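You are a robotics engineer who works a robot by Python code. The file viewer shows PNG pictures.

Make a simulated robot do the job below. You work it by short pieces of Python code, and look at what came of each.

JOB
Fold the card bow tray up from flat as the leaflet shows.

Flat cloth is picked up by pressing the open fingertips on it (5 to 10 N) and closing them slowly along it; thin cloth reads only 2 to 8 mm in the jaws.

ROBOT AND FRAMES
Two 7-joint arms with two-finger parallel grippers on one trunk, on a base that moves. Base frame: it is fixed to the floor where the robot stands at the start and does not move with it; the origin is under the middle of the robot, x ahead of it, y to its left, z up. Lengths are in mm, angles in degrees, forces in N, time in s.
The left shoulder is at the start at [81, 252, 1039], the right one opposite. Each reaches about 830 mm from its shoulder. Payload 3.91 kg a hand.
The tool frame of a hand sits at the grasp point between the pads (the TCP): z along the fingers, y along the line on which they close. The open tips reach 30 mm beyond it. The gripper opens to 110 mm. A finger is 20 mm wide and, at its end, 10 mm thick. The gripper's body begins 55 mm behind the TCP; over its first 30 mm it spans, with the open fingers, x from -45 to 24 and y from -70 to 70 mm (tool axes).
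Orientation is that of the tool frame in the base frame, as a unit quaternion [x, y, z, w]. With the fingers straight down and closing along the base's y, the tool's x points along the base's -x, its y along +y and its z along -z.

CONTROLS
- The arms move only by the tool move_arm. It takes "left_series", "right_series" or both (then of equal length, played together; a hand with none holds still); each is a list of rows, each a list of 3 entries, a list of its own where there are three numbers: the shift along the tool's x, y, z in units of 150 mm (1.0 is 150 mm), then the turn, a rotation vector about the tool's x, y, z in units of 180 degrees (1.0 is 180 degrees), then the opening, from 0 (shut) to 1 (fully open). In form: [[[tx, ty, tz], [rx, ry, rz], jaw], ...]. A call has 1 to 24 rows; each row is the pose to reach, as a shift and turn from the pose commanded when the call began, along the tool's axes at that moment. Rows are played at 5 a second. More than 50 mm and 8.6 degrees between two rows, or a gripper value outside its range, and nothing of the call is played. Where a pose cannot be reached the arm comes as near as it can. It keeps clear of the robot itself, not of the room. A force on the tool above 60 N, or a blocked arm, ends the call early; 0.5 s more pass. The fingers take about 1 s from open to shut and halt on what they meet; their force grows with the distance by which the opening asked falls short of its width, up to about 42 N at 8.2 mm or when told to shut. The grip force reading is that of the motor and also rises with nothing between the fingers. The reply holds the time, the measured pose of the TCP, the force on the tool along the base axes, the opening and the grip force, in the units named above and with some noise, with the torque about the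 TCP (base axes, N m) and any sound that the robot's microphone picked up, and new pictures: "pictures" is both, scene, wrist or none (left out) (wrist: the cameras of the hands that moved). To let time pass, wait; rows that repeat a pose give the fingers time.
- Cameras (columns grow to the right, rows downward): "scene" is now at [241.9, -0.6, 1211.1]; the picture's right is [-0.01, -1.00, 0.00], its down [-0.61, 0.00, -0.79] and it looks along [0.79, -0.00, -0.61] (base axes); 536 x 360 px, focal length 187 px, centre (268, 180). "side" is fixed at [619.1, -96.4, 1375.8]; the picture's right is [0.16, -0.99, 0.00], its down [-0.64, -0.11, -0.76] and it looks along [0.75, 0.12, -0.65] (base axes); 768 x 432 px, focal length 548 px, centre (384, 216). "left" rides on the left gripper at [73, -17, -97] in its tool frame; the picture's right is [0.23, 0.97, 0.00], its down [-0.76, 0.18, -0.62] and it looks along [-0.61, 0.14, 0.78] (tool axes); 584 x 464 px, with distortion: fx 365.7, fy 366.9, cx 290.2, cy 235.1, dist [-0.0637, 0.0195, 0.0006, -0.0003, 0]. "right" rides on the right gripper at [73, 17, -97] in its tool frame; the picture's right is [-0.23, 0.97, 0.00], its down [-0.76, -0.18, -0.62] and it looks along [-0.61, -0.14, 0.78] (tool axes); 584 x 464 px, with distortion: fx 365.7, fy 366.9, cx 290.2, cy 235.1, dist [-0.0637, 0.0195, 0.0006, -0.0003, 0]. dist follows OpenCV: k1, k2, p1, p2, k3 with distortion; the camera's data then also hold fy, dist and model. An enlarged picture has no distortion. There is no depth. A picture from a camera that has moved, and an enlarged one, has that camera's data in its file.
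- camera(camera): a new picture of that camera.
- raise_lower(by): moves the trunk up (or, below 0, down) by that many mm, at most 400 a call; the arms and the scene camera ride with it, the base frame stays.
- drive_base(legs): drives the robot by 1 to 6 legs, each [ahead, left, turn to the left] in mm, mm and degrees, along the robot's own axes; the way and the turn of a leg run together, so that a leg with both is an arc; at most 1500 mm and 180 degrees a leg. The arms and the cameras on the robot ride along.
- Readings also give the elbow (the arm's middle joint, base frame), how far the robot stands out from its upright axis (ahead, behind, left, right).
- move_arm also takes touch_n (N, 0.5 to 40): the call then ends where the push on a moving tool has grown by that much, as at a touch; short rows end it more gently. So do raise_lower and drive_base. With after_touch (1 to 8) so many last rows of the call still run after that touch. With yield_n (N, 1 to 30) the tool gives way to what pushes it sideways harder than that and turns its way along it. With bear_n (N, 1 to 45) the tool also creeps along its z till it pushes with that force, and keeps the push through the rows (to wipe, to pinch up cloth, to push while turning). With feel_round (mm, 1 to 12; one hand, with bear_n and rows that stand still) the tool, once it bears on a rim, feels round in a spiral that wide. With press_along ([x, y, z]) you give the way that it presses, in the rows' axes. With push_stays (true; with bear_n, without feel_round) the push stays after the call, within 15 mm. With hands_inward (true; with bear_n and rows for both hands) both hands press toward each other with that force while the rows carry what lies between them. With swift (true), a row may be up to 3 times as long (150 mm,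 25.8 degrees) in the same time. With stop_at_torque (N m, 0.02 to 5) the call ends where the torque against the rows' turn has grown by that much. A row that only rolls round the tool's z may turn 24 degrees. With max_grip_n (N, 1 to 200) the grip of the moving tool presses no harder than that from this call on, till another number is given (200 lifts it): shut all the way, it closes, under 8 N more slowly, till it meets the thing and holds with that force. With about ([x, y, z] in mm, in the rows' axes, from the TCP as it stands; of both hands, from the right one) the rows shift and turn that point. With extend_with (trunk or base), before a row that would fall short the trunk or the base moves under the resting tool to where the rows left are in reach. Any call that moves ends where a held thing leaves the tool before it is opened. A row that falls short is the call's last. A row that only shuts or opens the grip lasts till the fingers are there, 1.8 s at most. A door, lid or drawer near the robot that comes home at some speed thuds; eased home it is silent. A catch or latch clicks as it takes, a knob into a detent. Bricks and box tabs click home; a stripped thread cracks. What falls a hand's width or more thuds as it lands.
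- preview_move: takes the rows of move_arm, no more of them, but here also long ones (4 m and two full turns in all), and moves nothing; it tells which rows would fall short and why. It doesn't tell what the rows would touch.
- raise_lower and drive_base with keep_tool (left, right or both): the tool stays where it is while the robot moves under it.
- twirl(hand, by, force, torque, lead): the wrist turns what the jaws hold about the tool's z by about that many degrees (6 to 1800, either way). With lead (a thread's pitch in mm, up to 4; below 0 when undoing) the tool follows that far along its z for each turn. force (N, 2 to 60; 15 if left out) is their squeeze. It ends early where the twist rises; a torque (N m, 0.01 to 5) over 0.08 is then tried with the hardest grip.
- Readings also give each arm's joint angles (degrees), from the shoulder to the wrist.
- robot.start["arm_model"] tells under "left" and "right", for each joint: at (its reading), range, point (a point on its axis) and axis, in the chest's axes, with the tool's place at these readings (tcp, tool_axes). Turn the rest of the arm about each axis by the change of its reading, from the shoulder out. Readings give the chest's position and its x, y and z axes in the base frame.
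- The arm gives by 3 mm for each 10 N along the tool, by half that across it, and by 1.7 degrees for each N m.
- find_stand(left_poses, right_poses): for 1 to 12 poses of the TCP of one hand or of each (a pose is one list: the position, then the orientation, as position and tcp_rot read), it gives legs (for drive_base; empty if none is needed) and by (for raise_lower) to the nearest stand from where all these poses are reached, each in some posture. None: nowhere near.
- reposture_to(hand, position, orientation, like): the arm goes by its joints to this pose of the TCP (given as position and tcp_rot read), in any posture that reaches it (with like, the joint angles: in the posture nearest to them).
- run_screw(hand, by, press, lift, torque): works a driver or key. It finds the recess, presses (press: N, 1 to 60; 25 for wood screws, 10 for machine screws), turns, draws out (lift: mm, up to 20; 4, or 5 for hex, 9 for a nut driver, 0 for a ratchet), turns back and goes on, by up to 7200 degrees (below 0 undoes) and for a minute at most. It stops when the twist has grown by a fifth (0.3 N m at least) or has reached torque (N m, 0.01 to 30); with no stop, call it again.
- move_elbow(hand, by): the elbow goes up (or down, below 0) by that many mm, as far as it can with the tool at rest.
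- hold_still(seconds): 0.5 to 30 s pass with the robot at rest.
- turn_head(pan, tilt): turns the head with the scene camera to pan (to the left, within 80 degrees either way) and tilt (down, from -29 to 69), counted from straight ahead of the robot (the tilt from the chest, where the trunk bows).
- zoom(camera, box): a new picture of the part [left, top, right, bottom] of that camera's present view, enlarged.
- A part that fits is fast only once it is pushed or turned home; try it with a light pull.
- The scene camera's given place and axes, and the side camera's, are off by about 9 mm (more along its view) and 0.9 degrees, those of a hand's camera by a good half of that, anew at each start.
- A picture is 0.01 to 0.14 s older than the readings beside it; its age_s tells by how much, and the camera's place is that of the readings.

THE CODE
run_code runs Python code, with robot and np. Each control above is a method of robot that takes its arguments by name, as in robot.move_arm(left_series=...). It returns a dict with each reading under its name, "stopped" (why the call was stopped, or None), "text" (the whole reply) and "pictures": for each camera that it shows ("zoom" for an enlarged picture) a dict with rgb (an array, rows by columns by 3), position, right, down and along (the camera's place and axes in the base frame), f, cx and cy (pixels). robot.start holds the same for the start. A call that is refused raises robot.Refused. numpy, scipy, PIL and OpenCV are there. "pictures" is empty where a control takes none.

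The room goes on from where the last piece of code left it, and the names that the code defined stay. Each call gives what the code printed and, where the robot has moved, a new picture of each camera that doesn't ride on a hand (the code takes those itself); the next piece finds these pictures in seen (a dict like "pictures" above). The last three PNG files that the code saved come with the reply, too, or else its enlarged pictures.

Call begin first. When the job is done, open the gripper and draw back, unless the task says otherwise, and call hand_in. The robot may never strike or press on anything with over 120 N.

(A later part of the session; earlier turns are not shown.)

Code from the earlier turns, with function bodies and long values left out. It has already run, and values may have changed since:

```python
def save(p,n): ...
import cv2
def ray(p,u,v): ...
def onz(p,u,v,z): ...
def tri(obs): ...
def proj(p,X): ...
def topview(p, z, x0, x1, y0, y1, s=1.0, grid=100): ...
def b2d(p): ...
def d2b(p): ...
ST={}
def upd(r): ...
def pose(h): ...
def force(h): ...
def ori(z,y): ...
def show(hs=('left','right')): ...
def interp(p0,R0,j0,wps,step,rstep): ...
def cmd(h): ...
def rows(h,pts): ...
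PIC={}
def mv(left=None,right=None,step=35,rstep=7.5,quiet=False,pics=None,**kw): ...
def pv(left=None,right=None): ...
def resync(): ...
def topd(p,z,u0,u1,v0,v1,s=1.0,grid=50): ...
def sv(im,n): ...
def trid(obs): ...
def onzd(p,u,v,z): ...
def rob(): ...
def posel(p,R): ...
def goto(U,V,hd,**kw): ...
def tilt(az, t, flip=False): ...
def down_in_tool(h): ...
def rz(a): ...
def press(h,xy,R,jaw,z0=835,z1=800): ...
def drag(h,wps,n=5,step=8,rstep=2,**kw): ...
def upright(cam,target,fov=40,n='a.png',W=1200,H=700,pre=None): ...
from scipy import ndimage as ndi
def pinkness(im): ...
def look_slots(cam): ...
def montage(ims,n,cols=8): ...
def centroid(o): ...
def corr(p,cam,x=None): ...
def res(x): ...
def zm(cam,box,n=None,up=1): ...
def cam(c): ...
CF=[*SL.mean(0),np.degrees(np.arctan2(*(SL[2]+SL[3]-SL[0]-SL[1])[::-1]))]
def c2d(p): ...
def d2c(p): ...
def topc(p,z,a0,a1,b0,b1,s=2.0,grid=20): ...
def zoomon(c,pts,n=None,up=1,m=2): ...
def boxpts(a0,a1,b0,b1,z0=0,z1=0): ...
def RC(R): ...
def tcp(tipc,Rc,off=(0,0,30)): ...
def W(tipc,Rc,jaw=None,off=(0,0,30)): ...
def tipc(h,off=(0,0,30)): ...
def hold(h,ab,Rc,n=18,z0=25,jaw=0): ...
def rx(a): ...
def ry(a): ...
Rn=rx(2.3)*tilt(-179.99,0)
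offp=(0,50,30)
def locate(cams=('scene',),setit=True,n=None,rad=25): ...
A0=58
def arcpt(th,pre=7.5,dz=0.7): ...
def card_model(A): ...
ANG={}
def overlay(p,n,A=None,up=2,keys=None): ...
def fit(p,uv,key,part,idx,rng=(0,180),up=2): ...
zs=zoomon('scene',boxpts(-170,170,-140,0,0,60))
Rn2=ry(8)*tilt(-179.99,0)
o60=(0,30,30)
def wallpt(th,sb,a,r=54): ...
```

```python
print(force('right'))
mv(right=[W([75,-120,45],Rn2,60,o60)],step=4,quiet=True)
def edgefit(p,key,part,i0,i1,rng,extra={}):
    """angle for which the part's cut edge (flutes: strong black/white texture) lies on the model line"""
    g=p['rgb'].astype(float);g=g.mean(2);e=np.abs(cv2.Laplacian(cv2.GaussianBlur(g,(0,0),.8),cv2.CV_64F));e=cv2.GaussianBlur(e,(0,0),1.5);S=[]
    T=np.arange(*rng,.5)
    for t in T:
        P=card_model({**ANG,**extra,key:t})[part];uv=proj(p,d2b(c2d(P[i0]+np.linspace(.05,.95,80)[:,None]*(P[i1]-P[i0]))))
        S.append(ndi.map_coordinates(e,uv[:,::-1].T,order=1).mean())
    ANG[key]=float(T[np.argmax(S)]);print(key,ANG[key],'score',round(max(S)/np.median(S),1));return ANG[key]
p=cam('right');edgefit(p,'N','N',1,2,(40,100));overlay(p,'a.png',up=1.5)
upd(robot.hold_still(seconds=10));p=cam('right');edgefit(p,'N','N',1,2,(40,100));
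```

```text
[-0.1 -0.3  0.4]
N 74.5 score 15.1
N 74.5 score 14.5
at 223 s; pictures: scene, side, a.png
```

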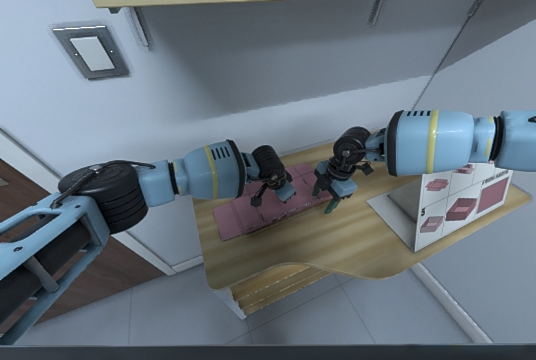

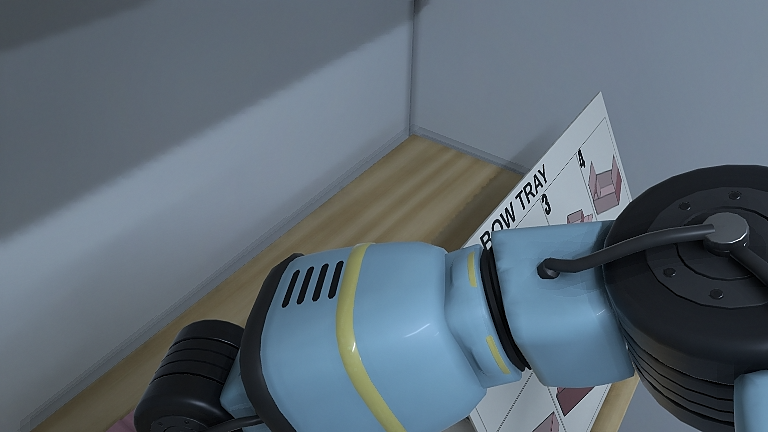

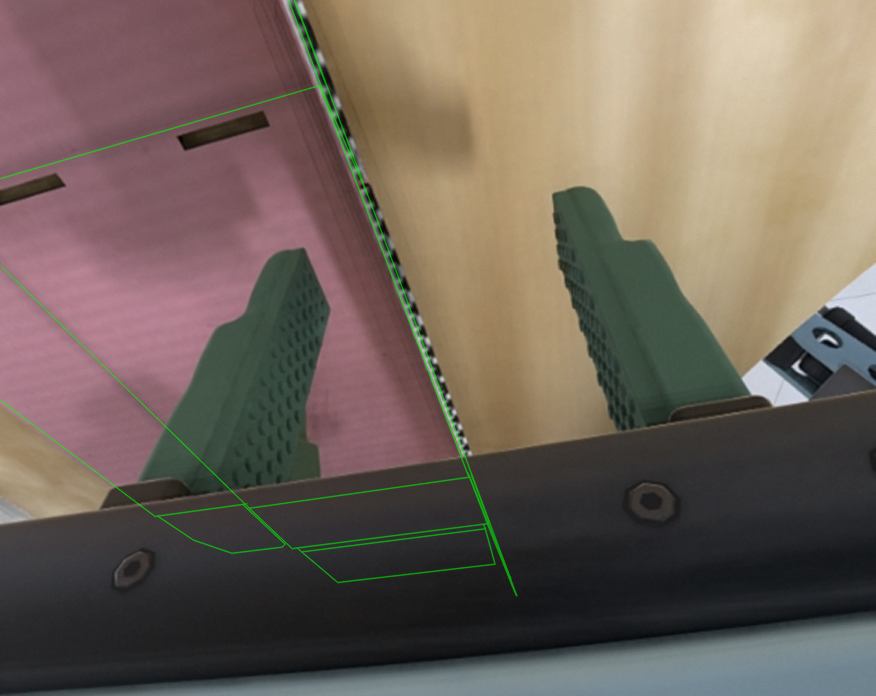

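```python
mv(left=[W([-3,-3,20],tilt(12,20))],quiet=True)
hold('left',[-3,14],tilt(14,20),n=28,z0=18)
for t0,t1 in((70,115),(117,127),(129,137)):
    mv(right=[W(wallpt(t,-1,75,52),Rn2,60,o60) for t in np.linspace(t0,t1,int((t1-t0)/2.5)+1)]+[W(wallpt(t1,-1,75,52),Rn2,60,o60)],quiet=True);print(t1,tipc('right',o60),force('right'),force('left'))
p=cam('right');edgefit(p,'N','N',1,2,(100,150));overlay(p,'a.png',up=1.5)
mv(right=[W(wallpt(t,-1,75,52),Rn2,60,o60) for t in np.arange(135,64,-5)],quiet=True)
p=cam('right');edgefit(p,'N','N',1,2,(60,110));overlay(p,'b.png',up=1.5)
```

```text
touch [-3.2 12.9  6.5] True
left p [ 298.  -225.8  814.2] z [0.33, 0.09, -0.94] y [-0.27, 0.96, -0.0] F [-5.9 -0.9 27.5] w 0.1 g 32.3 elb [ -58. -295. 1057.] q [96, 6, -92, 67, -109, 60, -168]
   time: 227.2
   left joints allow a turn about the tool's z of: [0.0, -360.0]
115 [ 73.8 -48.1  50.2] [-1.  -3.8  0. ] [-5.9 -0.4 25.7]
127 [ 73.6 -38.7  45.3] [-0.7 -4.2  0.9] [-5.6 -1.1 28.3]
137 [ 74.  -31.4  38. ] [-1.1 -4.9  3.7] [-4.7 -0.1 26.9]
N 133.5 score 6.8
N 94.0 score 13.3
at 237 s; pictures: scene, side, a.png, b.png
```

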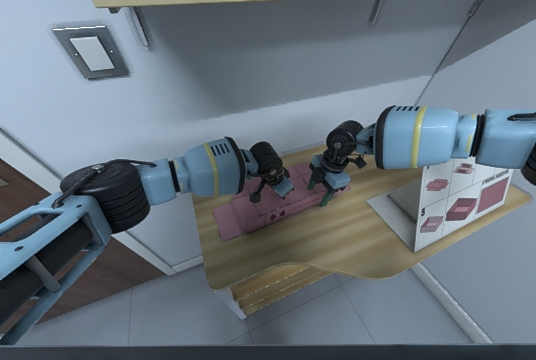

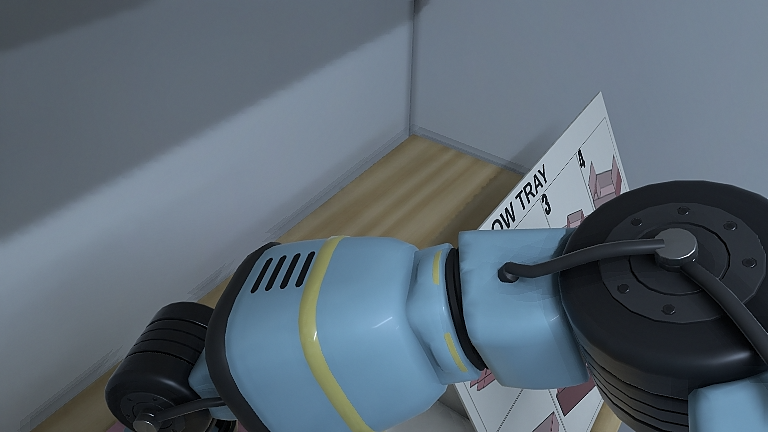

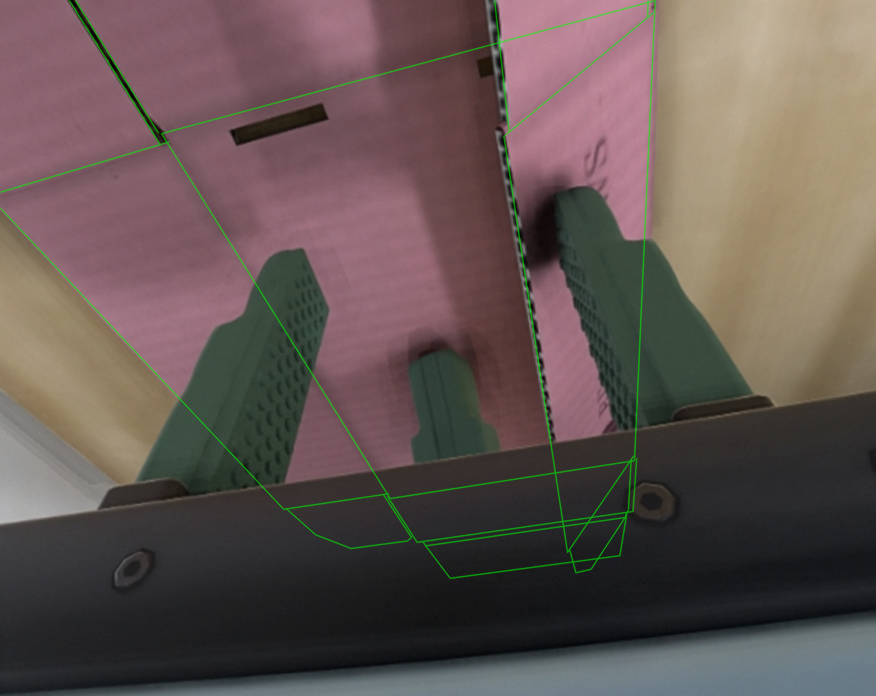

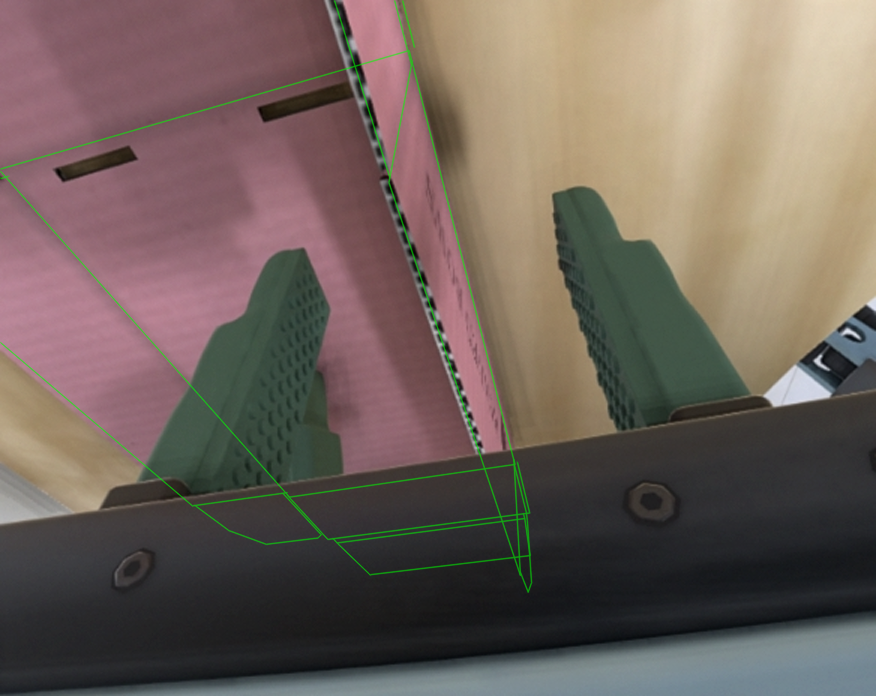

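```python
mv(left=[W([-3,14,90],tilt(14,20)),([80,-300,930],tilt(30,15))],quiet=True)
locate(('right',))
RV=tilt(-179.99,0)
mv(right=[W([40,-66,75],RV,30),W([20,-65.5,48],RV,30)],step=10,quiet=True)
mv(right=[W([20,-65.5,48],RV,j) for j in(15,8,4,1,1,1,1)])
p,R=cmd('right')
mv(right=[(p+[0,0,1],R),(p+[-50,-50,1],R),(p+[-50,-50,0],R)],step=8)
mv(right=[(None,None,30)]*3+[(p+[-50,-50,60],R),(p+[40,-30,70],R)],quiet=True)
CF[0]-=50;CF[1]-=50
locate(('right','left'),n='b.png')
p=cam('right');edgefit(p,'N','N',1,2,(60,110));overlay(p,'a.png',up=1.5)
```

```text
n 2 shift [ 0.7 -1.1] turn 0.54 res 0.1
CF [ 311.9 -236.7    2.2]
right p [ 333.  -300.4  858.3] z [0.0, 0.0, -1.0] y [0.04, -1.0, -0.0] F [-0.2  0.2  0.8] w 1.6 g 41.9 elb [ 501. -518. 1192.] q [122, 20, -122, 90, -82, 61, 132]
   time: 244.3
   right joints allow a turn about the tool's z of: [40.0, -300.0]
right p [ 283.2 -351.8  858.2] z [0.0, 0.0, -1.0] y [0.04, -1.0, -0.0] F [-0.   0.5  0.3] w 1.6 g 42.0 elb [ 494. -514. 1206.] q [124, 19, -123, 103, -87, 59, 147]
   time: 246.8
   right joints allow a turn about the tool's z of: [30.0, -310.0]
n 5 shift [-1.1  1.5] turn -0.3 res 1.5
CF [ 260.7 -285.2    1.9]
N 94.0 score 3.1
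at 249 s; pictures: scene, side, b.png, a.png
```

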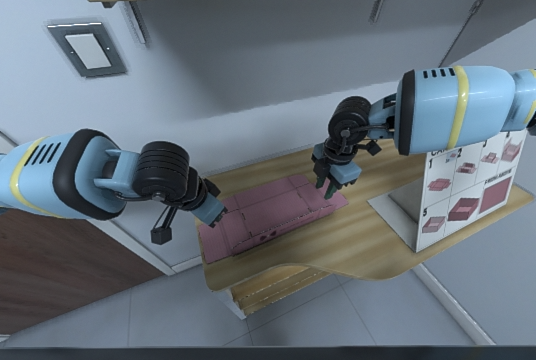

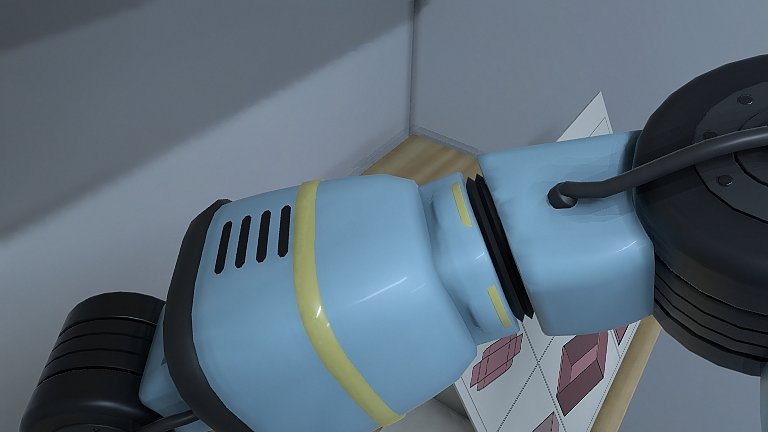

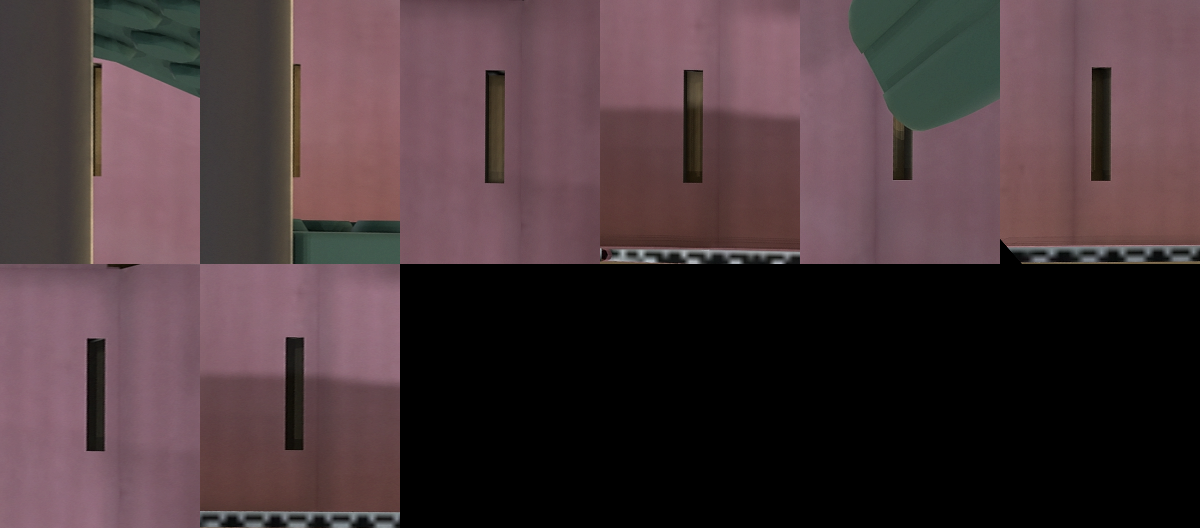

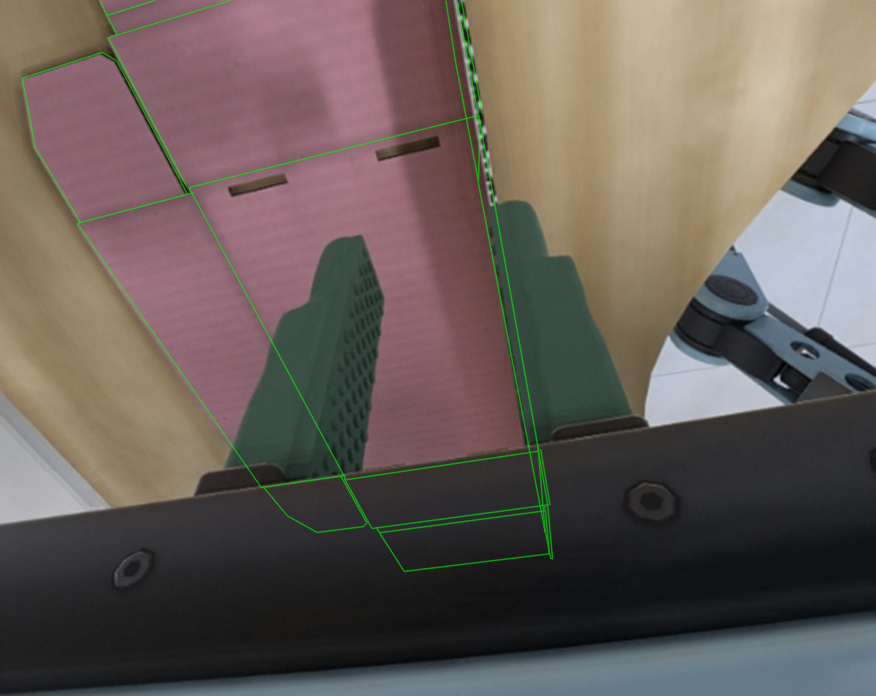

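```python
Rf=rx(-2.3)*tilt(-179.99,0); offf=(0,-50,30);A0=62
mv(right=[W([A0+15,139,100],Rf,100,offf)],quiet=True)
mv(left=[W([0,10,95],tilt(14,25),0)],quiet=True)
hold('left',[0,10],tilt(14,25),n=35,z0=20)
mv(right=[W([A0,139,12],Rf,100,offf)],step=20)
mv(right=[W([A0,139,-6],Rf,100,offf)],touch_n=3,step=3,quiet=True);print(tipc('right',offf))
resync();z0=tipc('right',offf)[2]
for b in(130,127,125):
    mv(right=[W([A0,b,z0],Rf,100,offf)]*3,step=2,quiet=True);print(b,tipc('right',offf),force('right'),ST['right_gripper_force'])
save(cam('right'),'a.png')
```

```text
touch [0.1 9.2 7.2] True
left p [ 247.8 -281.2  813.6] z [0.41, 0.12, -0.9] y [-0.27, 0.96, 0.0] F [-8.5 -1.  34.5] w 0.1 g 32.3 elb [-129. -280. 1048.] q [94, 19, -95, 93, -122, 57, -150]
   time: 257.4
   left joints allow a turn about the tool's z of: [50.0, -360.0]
right p [ 322.1 -191.7  822.4] z [0.0, -0.04, -1.0] y [0.03, -1.0, 0.04] F [ 0.5 -0.1  0.4] w 99.5 g 0.2 elb [ 394. -464. 1119.] q [109, 0, -116, 44, -73, 70, 108]
   time: 259.5
   right joints allow a turn about the tool's z of: [60.0, -280.0]
[ 64.1 140.8  -0.9]
130 [ 62.  130.6   0.4] [0.3 1.4 1.2] 1.6
127 [ 61.5 129.4   0.9] [ 0.3  7.7 -1. ] 3.8
125 [ 61.5 128.9   1.4] [ 0.6 11.  -0.9] 5.8
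at 265 s; pictures: scene, side, a.png
```

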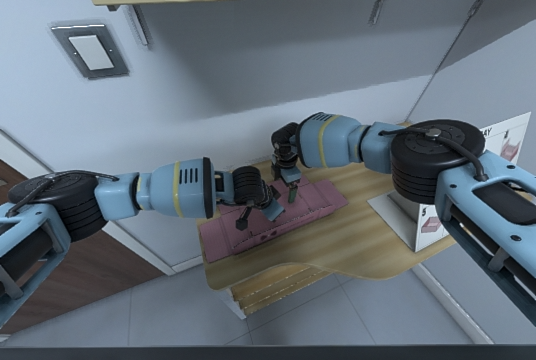

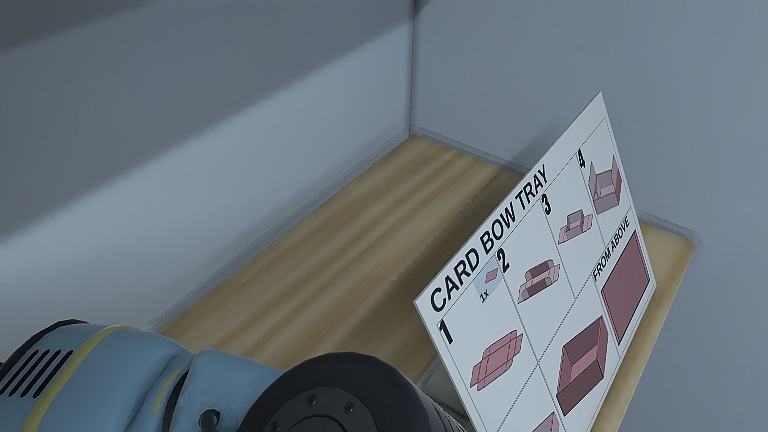

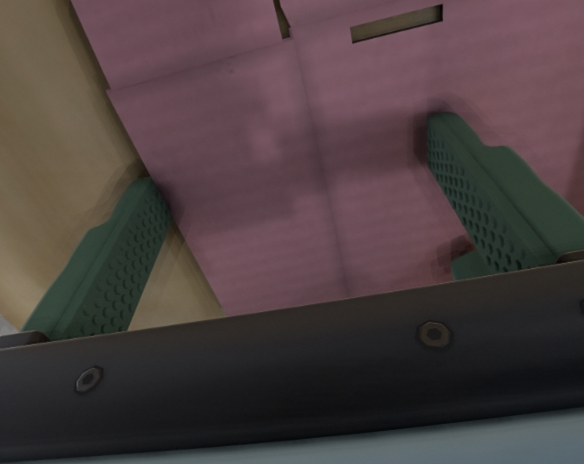

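```python
def arcpt(th,pre,dz): return [A0,67.5+63.5*np.cos(np.radians(th))-pre,dz+63.5*np.sin(np.radians(th))]
for t0,t1,pre in((1,7,6),(8,15,6),(16,25,6),(26,35,5.5),(36,45,5),(46,55,4)):
    mv(right=[W(arcpt(t,pre,z0),Rf,100,offf) for t in np.arange(t0,t1+.1,1.5)],quiet=True);print(t1,tipc('right',offf),force('right'),ST['right_gripper_force'],force('left'))
    if ST['right_gripper_force']<1: break
p=cam('right');edgefit(p,'F','F',1,2,(0,80));overlay(p,'a.png',up=1.5)
```

```text
7 [ 62.6 127.9   8.3] [ 1.3 11.2 -1.5] 5.7 [-8.9 -4.3 36. ]
15 [ 62.9 126.4  17.2] [ 1.2  9.2 -1.7] 4.5 [-7.7 -3.6 35.1]
25 [ 63.1 123.5  26.7] [ 1.6  9.7 -0.8] 5.1 [-8.5 -2.8 35.2]
35 [ 61.5 113.6  37.1] [ 1.2 -0.3  0.2] 0.1 [-8.6 -3.1 35. ]
F 5.0 score 3.6
at 271 s; pictures: scene, side, a.png
```

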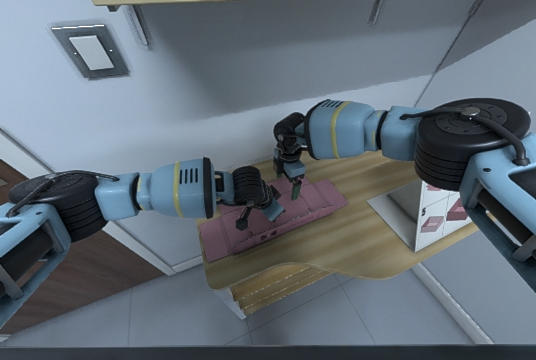

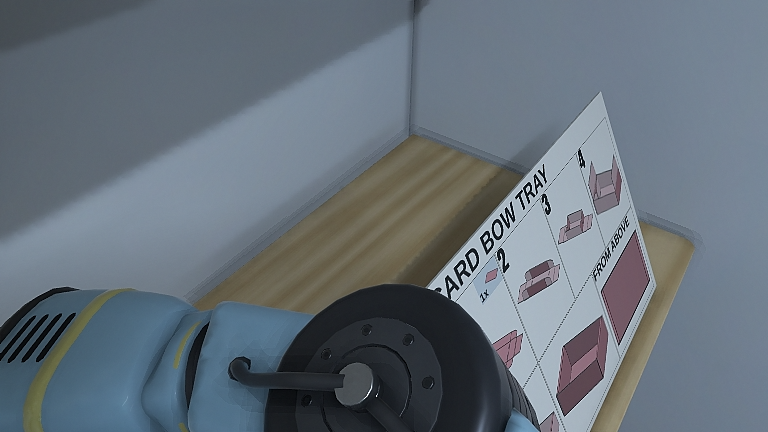

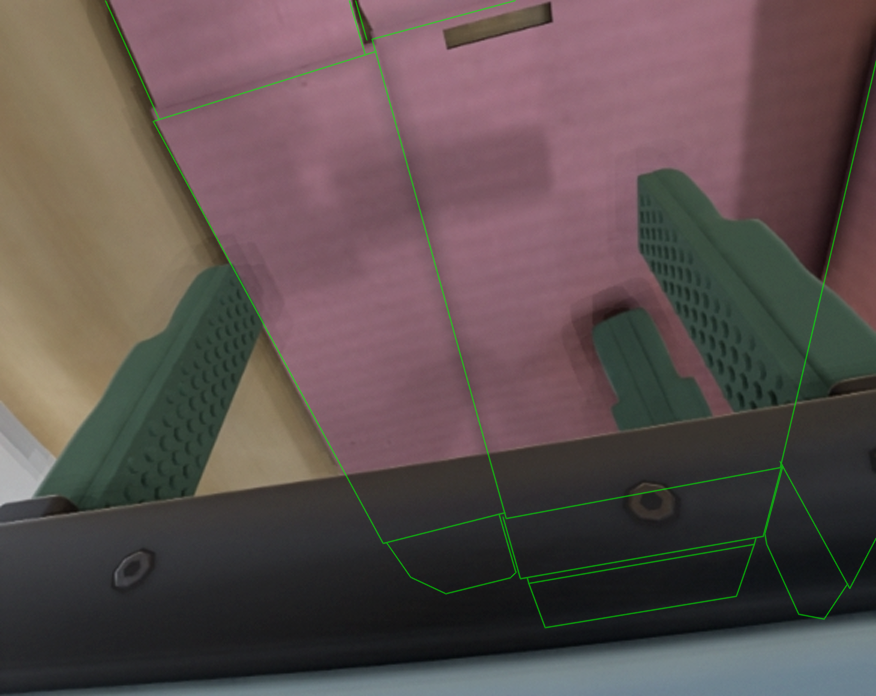

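```python
mv(right=[W([A0,140,37],Rf,100,offf),W([A0,140,2],Rf,100,offf)],step=10,quiet=True)
p=cam('right');edgefit(p,'F','F',1,2,(0,30))
for b in(130,127,125):
    mv(right=[W([A0,b,1],Rf,100,offf)]*3,step=2,quiet=True);print(b,tipc('right',offf),force('right'),ST['right_gripper_force'])
for t0,t1,pre in((7,15,6),(16,25,6),(26,35,6),(36,45,5),(46,55,4)):
    mv(right=[W(arcpt(t,pre,-6-max(0,t-25)*.12),Rf,100,offf) for t in np.arange(t0,t1+.1,1.5)],quiet=True);print(t1,tipc('right',offf),force('right'),ST['right_gripper_force'],force('left'))
    if ST['right_gripper_force']<1: break
p=cam('right');edgefit(p,'F','F',1,2,(0,80));overlay(p,'a.png',up=1.5)
```

```text
F 0.0 score 3.1
130 [ 61.7 128.6   1.6] [ 0.1 -0.5  0.3] 0.0
127 [ 62.3 128.9   2. ] [0.7 3.4 0.1] 1.6
125 [ 61.4 127.8   3.9] [ 0.6  7.1 -0.7] 3.7
15 [ 62.4 126.5  12.6] [ 0.1 11.   0.1] 4.8 [-8.5 -3.7 35.2]
25 [ 61.5 123.4  23.1] [-0.3  9.1  0.2] 4.9 [-7.  -3.9 34.9]
35 [ 61.7 117.6  33.4] [-0.5  9.8  2.1] 5.0 [-7.1 -4.4 35. ]
45 [ 62.4 111.4  41.5] [0.6 8.7 1.3] 4.3 [-5.8 -3.6 34.7]
55 [ 61.5 103.8  48.5] [-0.3  9.3  4.6] 4.4 [-5.8 -3.6 35.4]
F 2.0 score 9.8
at 285 s; pictures: scene, side, a.png
```

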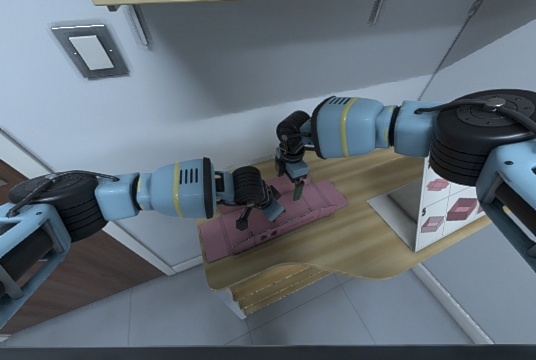

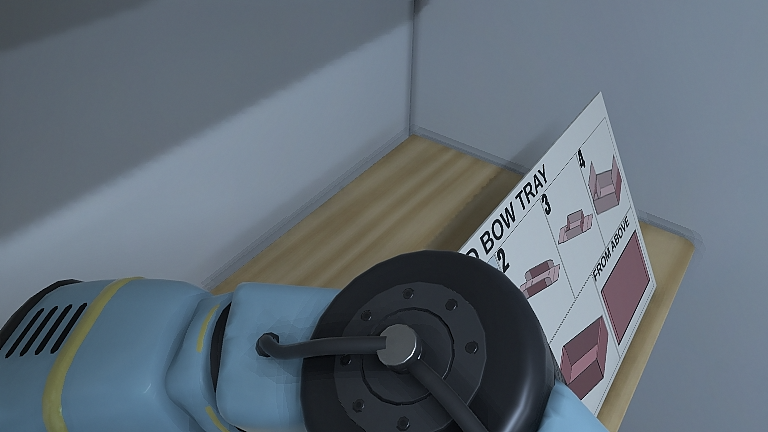

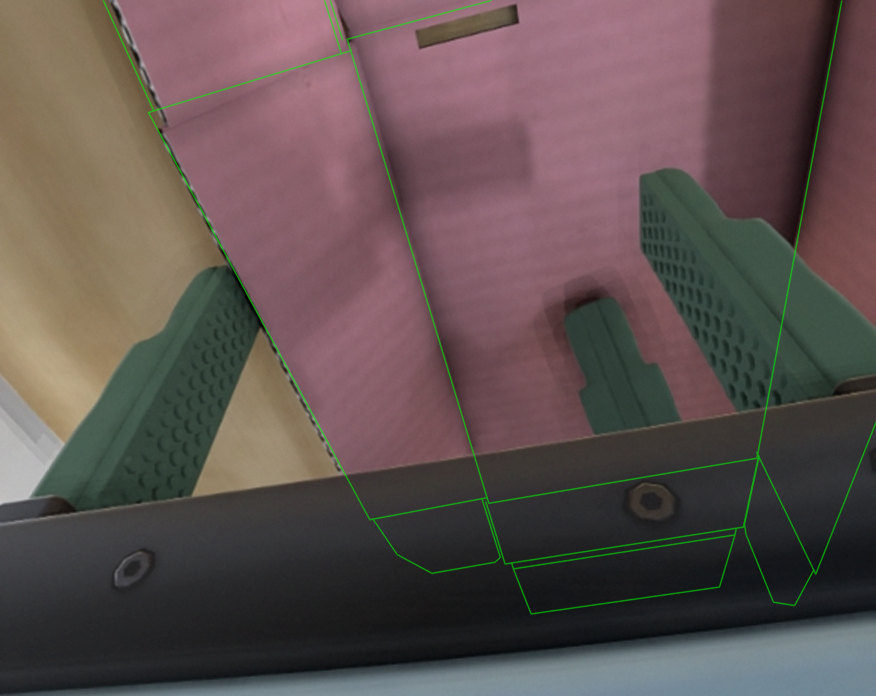

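```python
mv(right=[W(wallpt(t,1,A0,55),Rf,100,offf) for t in np.arange(60,96,2.5)],quiet=True);print(tipc('right',offf),force('right'))
mv(right=[W(wallpt(t,1,A0,55),Rf,100,offf) for t in np.arange(90,39,-5)],quiet=True);print(tipc('right',offf),force('right'))
f60=(0,-30,30)
mv(right=[W(wallpt(40,1,A0,55),Rf,100,offf),W(wallpt(40,1,75,55),Rn2,60,f60)],step=5,quiet=True)
mv(left=[W([0,10,20],tilt(14,25))],quiet=True)
hold('left',[-3,-14],tilt(10,20),n=28,z0=18)
for t0,t1 in((45,90),(92,115),(117,133)):
    mv(right=[W(wallpt(t,1,75,52),Rn2,60,f60) for t in np.linspace(t0,t1,int((t1-t0)/2.5)+1)]+[W(wallpt(t1,1,75,52),Rn2,60,f60)],quiet=True);print(t1,tipc('right',f60),force('right'),force('left'))
p=cam('right');edgefit(p,'F','F',1,2,(100,150));overlay(p,'a.png',up=1.5)
mv(right=[W(wallpt(t,1,75,52),Rn2,60,f60) for t in np.arange(130,64,-5)],quiet=True)
p=cam('right');edgefit(p,'F','F',1,2,(60,110));overlay(p,'b.png',up=1.5)
```

```text
[62.1 64.3 60.3] [0.8 4.1 1.1]
[ 60.5 117.2  33.4] [-0.1  0.2  0.4]
touch [ -4.3 -13.5   5.8] True
left p [ 247.5 -301.   814. ] z [0.32, 0.07, -0.94] y [-0.21, 0.98, 0.0] F [-6.8 -0.5 28.3] w 0.1 g 32.3 elb [-112. -280. 1054.] q [96, 16, -96, 93, -117, 63, -154]
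   time: 296.6
   left joints allow a turn about the tool's z of: [20.0, -360.0]
90 [73.8 70.  54.2] [0.8 2.3 2.3] [-6.1 -1.5 27.1]
115 [73.8 48.6 51.6] [-0.7  3.6  4.2] [-5.2 -1.2 26.6]
133 [73.8 33.9 42.6] [0.8 1.8 5.7] [-7.2 -0.4 25.9]
F 130.0 score 8.8
F 86.5 score 11.3
at 308 s; pictures: scene, side, a.png, b.png
```

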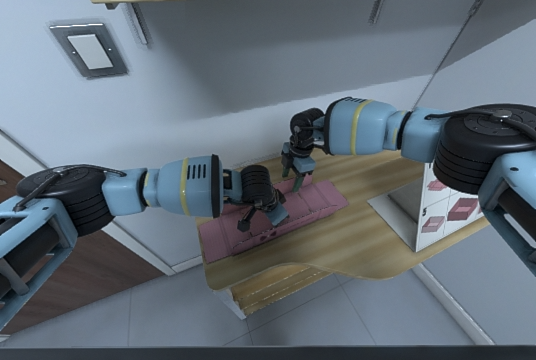

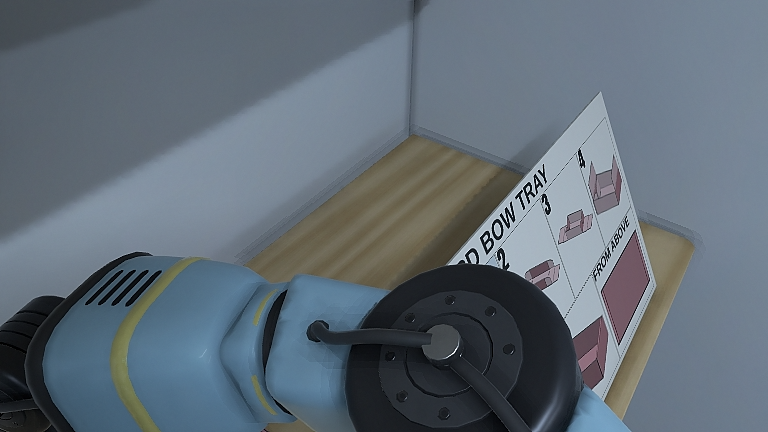

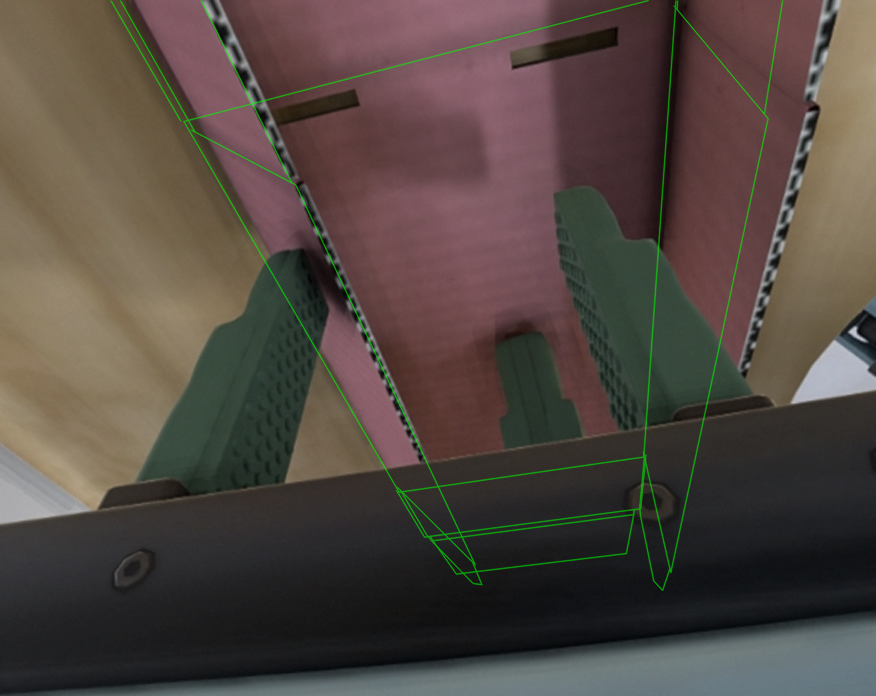

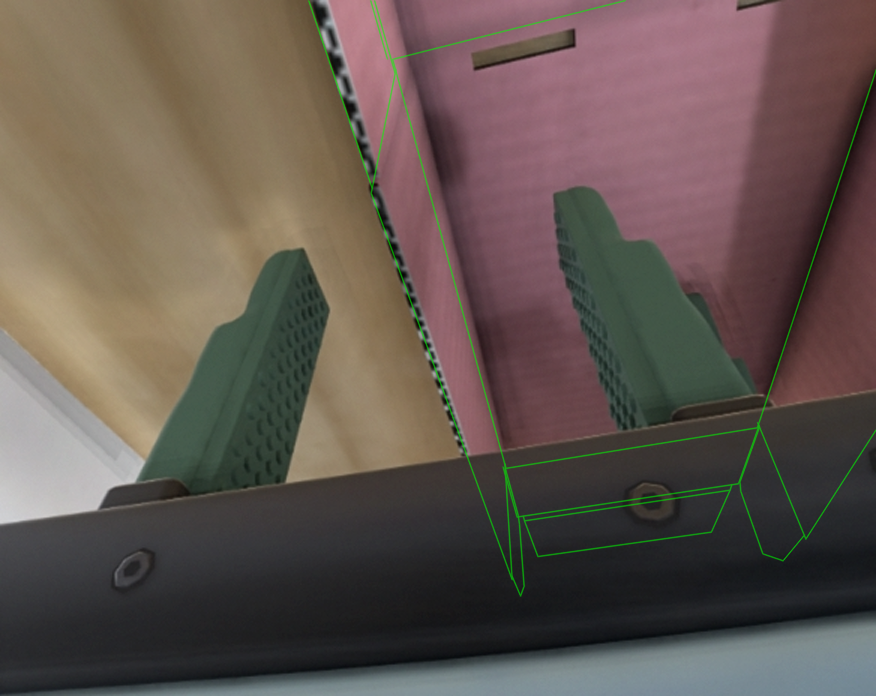

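```python
mv(right=[W([75,90,100],Rn2,60,f60),W([60,0,130],tilt(-179.99,0),110)],left=[W([-3,-14,95],tilt(10,20)),([20,-300,940],tilt(25,15))],quiet=True)
locate(('right',))
p=cam('right');edgefit(p,'F','F',1,2,(60,110));edgefit(p,'N','N',1,2,(60,110));overlay(p,'a.png',up=1.5)
zs=zoomon('scene',boxpts(-245,245,-80,80,0,70));overlay(zs,'b.png')
```

```text
n 3 shift [-0.8 -2. ] turn -0.76 res 0.2
CF [ 260.  -287.2    1.2]
F 84.0 score 18.1
N 90.0 score 12.6
at 311 s; pictures: scene, side, a.png, b.png
```

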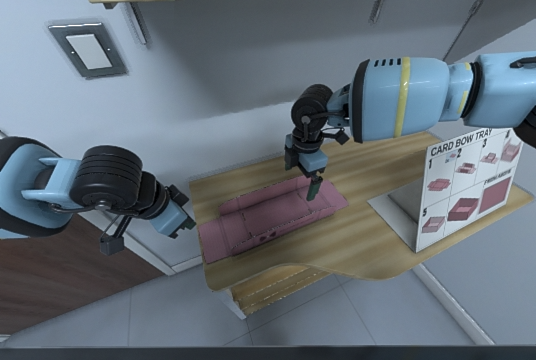

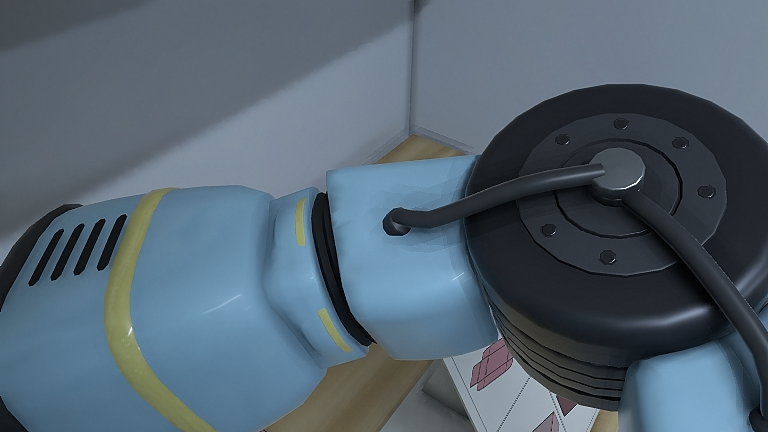

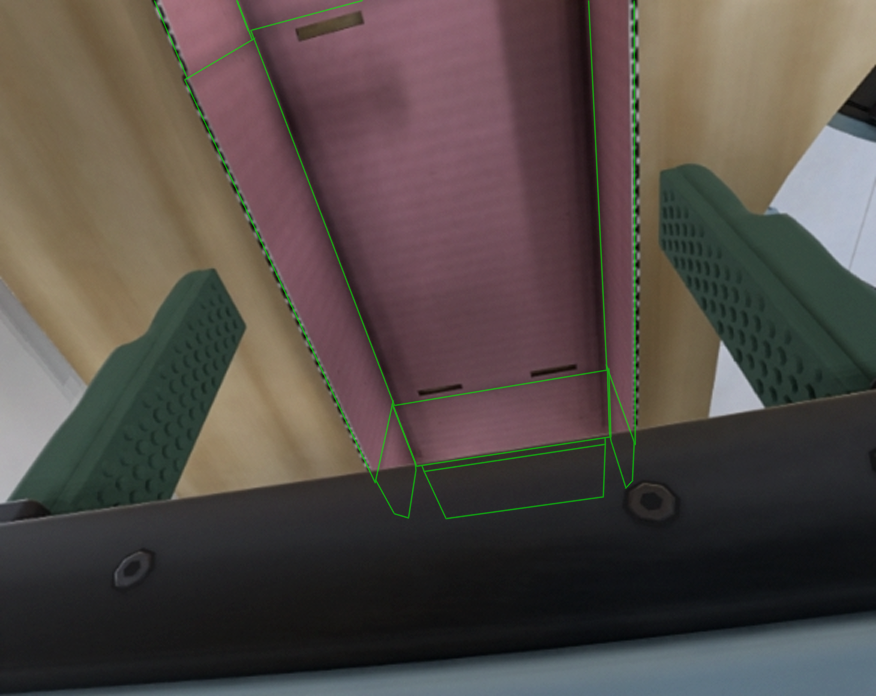

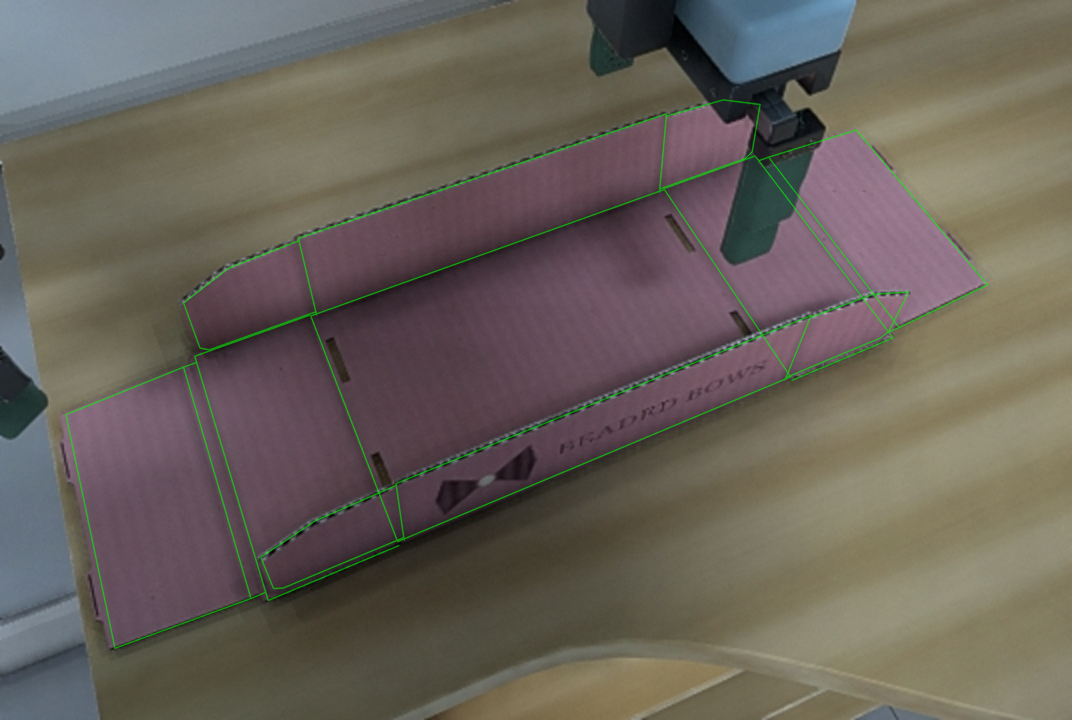

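```python
mv(right=[W([80,90,110],Rn2,60,f60),W(wallpt(66,1,75,52),Rn2,60,f60)],left=[W([-8,-14,100],tilt(10,18),0)],quiet=True)
hold('left',[-8,-14],tilt(10,18),n=28,z0=18)
for t0,t1 in((70,125),(127,139)):
    mv(right=[W(wallpt(t,1,75,52),Rn2,60,f60) for t in np.linspace(t0,t1,int((t1-t0)/2.5)+1)]+[W(wallpt(t1,1,75,52),Rn2,60,f60)],quiet=True);print(t1,tipc('right',f60),force('right'),force('left'))
p=cam('right');edgefit(p,'F','F',1,2,(100,150))
mv(right=[W(wallpt(t,1,75,52),Rn2,60,f60) for t in np.arange(135,64,-5)]+[W([75,90,100],Rn2,60,f60),W([100,0,110],tilt(-179.99,0),100)],quiet=True)
locate(('right','left'))
p=cam('right');edgefit(p,'F','F',1,2,(60,110));edgefit(p,'N','N',1,2,(60,110));overlay(p,'a.png',up=1.5)
```

```text
touch [ -7.9 -12.4   6.4] True
left p [ 243.1 -301.7  814.4] z [0.31, 0.06, -0.95] y [-0.2, 0.98, 0.0] F [-5.9 -0.8 27.4] w 0.1 g 32.5 elb [-113. -280. 1052.] q [97, 16, -96, 94, -116, 64, -154]
   time: 317.3
   left joints allow a turn about the tool's z of: [20.0, -360.0]
125 [75.3 39.5 45.8] [0.2 3.1 2.1] [-6.3 -1.2 27.5]
139 [76.2 31.3 40.6] [1.4 3.5 5.3] [-4.8 -2.1 27.2]
F 135.0 score 9.3
n 3 shift [ 0.6 -0.5] turn 0.68 res 0.7
CF [ 260.6 -287.7    1.8]
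F 95.0 score 8.4
N 90.5 score 5.7
at 329 s; pictures: scene, side, a.png
```

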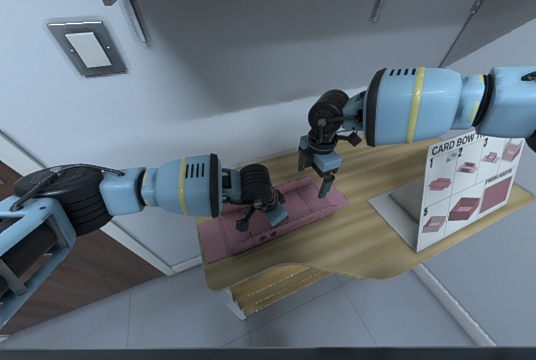

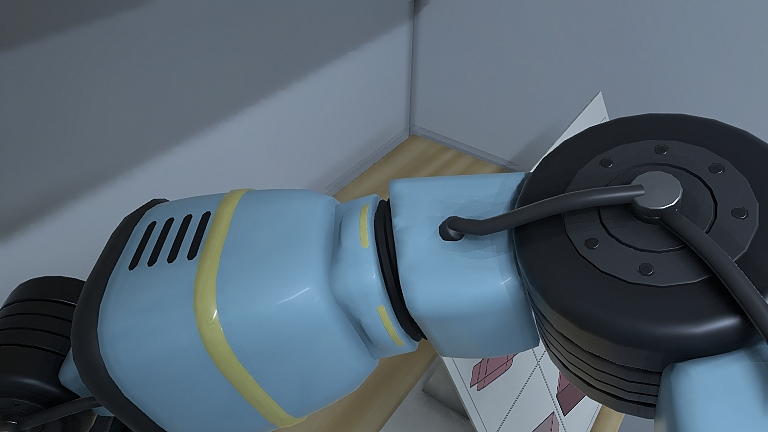

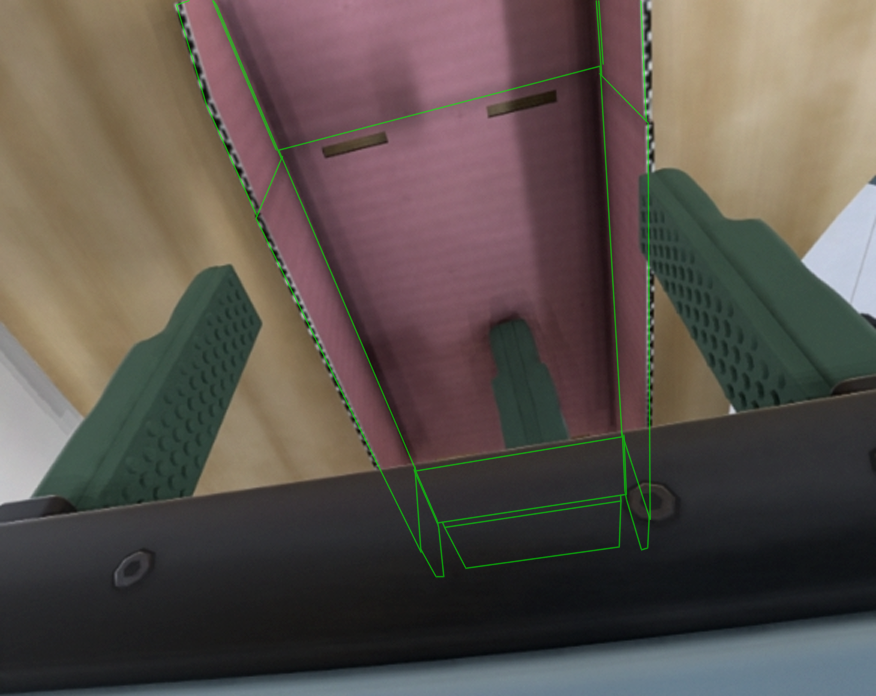

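```python
mv(left=[W([-8,-14,22],tilt(10,18))],quiet=True)
hold('left',[-55,0],tilt(12,18),n=26,z0=18)
mv(right=[W([140,40,110],tilt(-179.99,0),20),W([150,65,100],tilt(-90,0),20),W([150,65,90],tilt(0,0),20)])
def earW(sa,sb,phi,r=44,z=14,jaw=18,az=None):
    """hand straddles the ear, the outer pad's face on the ear's outer face"""
    d=np.array([sa*np.cos(np.radians(phi)),-sb*np.sin(np.radians(phi))])
    n=np.array([-sa*np.sin(np.radians(phi)),-sb*np.cos(np.radians(phi))])
    q=np.array([sa*106.3,sb*67.0])+d*r+n*(jaw/2-1.2)
    return W([*q,z],tilt(np.degrees(np.arctan2(d[1],d[0])),0),jaw)
mv(right=[W([150,65,70],tilt(0,0),18)],quiet=True,pics='wrist');save(PIC['right'],'a.png')
mv(right=[W([150,65,14],tilt(0,0),18)],step=6,touch_n=4,pics='wrist');save(PIC['right'],'b.png')
```

```text
touch [-55.2  -1.    6.4] True
left p [ 196.4 -293.1  814.5] z [0.3, 0.08, -0.95] y [-0.24, 0.97, 0.01] F [-5.7 -1.8 26.1] w 0.1 g 32.4 elb [-161. -275. 1057.] q [97, 24, -96, 101, -118, 64, -151]
   time: 333.6
   left joints allow a turn about the tool's z of: [40.0, -360.0]
right p [ 409.5 -217.8  901.4] z [-0.01, 0.0, -1.0] y [-0.03, 1.0, 0.0] F [ 0.9 -0.6  0.7] w 20.3 g 0.0 elb [ 494. -506. 1148.] q [115, 19, -104, 62, -83, 78, -71]
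   time: 339.7
   right joints allow a turn about the tool's z of: [250.0, -100.0]
right p [ 409.9 -217.9  824.3] z [-0.0, -0.0, -1.0] y [-0.03, 1.0, -0.0] F [-0.1  0.4 -1.3] w 18.5 g 0.0 elb [ 478. -502. 1114.] q [108, 16, -107, 56, -84, 71, -73]
   time: 343.0
   right joints allow a turn about the tool's z of: [250.0, -100.0]
at 343 s; pictures: scene, side, a.png, b.png
```

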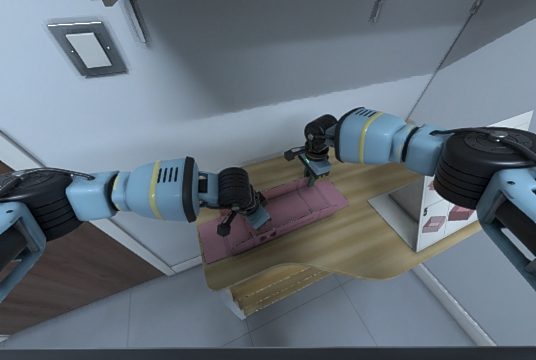

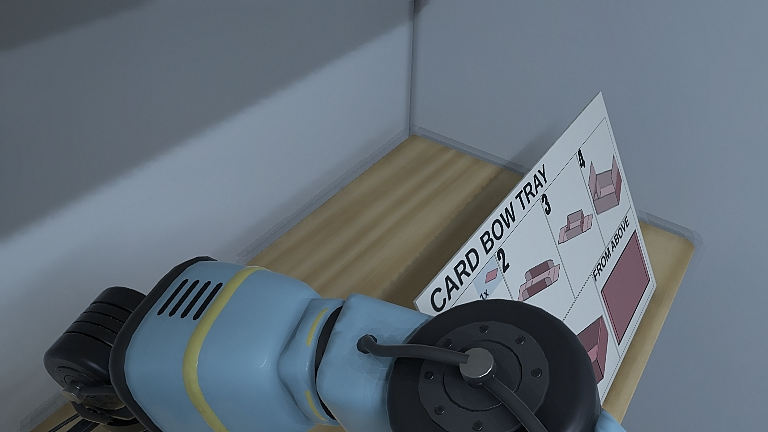

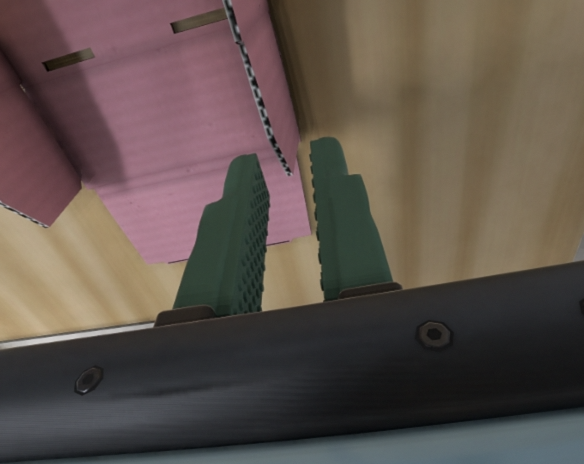

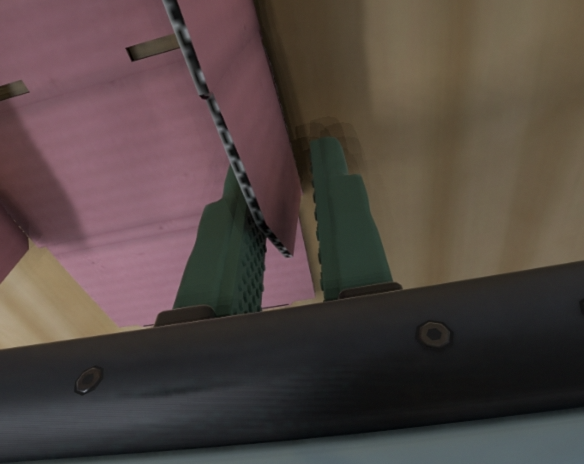

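```python
def swing(h,sa,sb,p0,p1,st=5,**k):
    mv(**{h:[earW(sa,sb,t,**k) for t in np.linspace(p0,p1,int(abs(p1-p0)/st)+1)]},quiet=True);print(p1,tipc(h),force(h),ST[h+'_wrist_torque'],ST['stopped'],np.round(ST[h+'_joint angles']), 'out of reach' in ST['text'])
swing('right',1,1,0,45);save(cam('right'),'a.png')
swing('right',1,1,45,90);save(cam('right'),'b.png')
ANG['eFR']=90;overlay(zoomon('scene',boxpts(0,245,-80,80,0,70)),'c.png')
```

```text
45 [133.8  32.2  15. ] [0.8 1.1 0.5] [0.02, -0.03, 0.03] None [ 110.   21. -109.   71.  -88.   69.  -18.] False
90 [99.  24.4 14.4] [-0.1  0.2 -0.5] [0.01, 0.03, 0.0] None [ 112.   20. -111.   76.  -88.   68.   33.] False
at 348 s; pictures: scene, side, a.png, b.png, c.png
```

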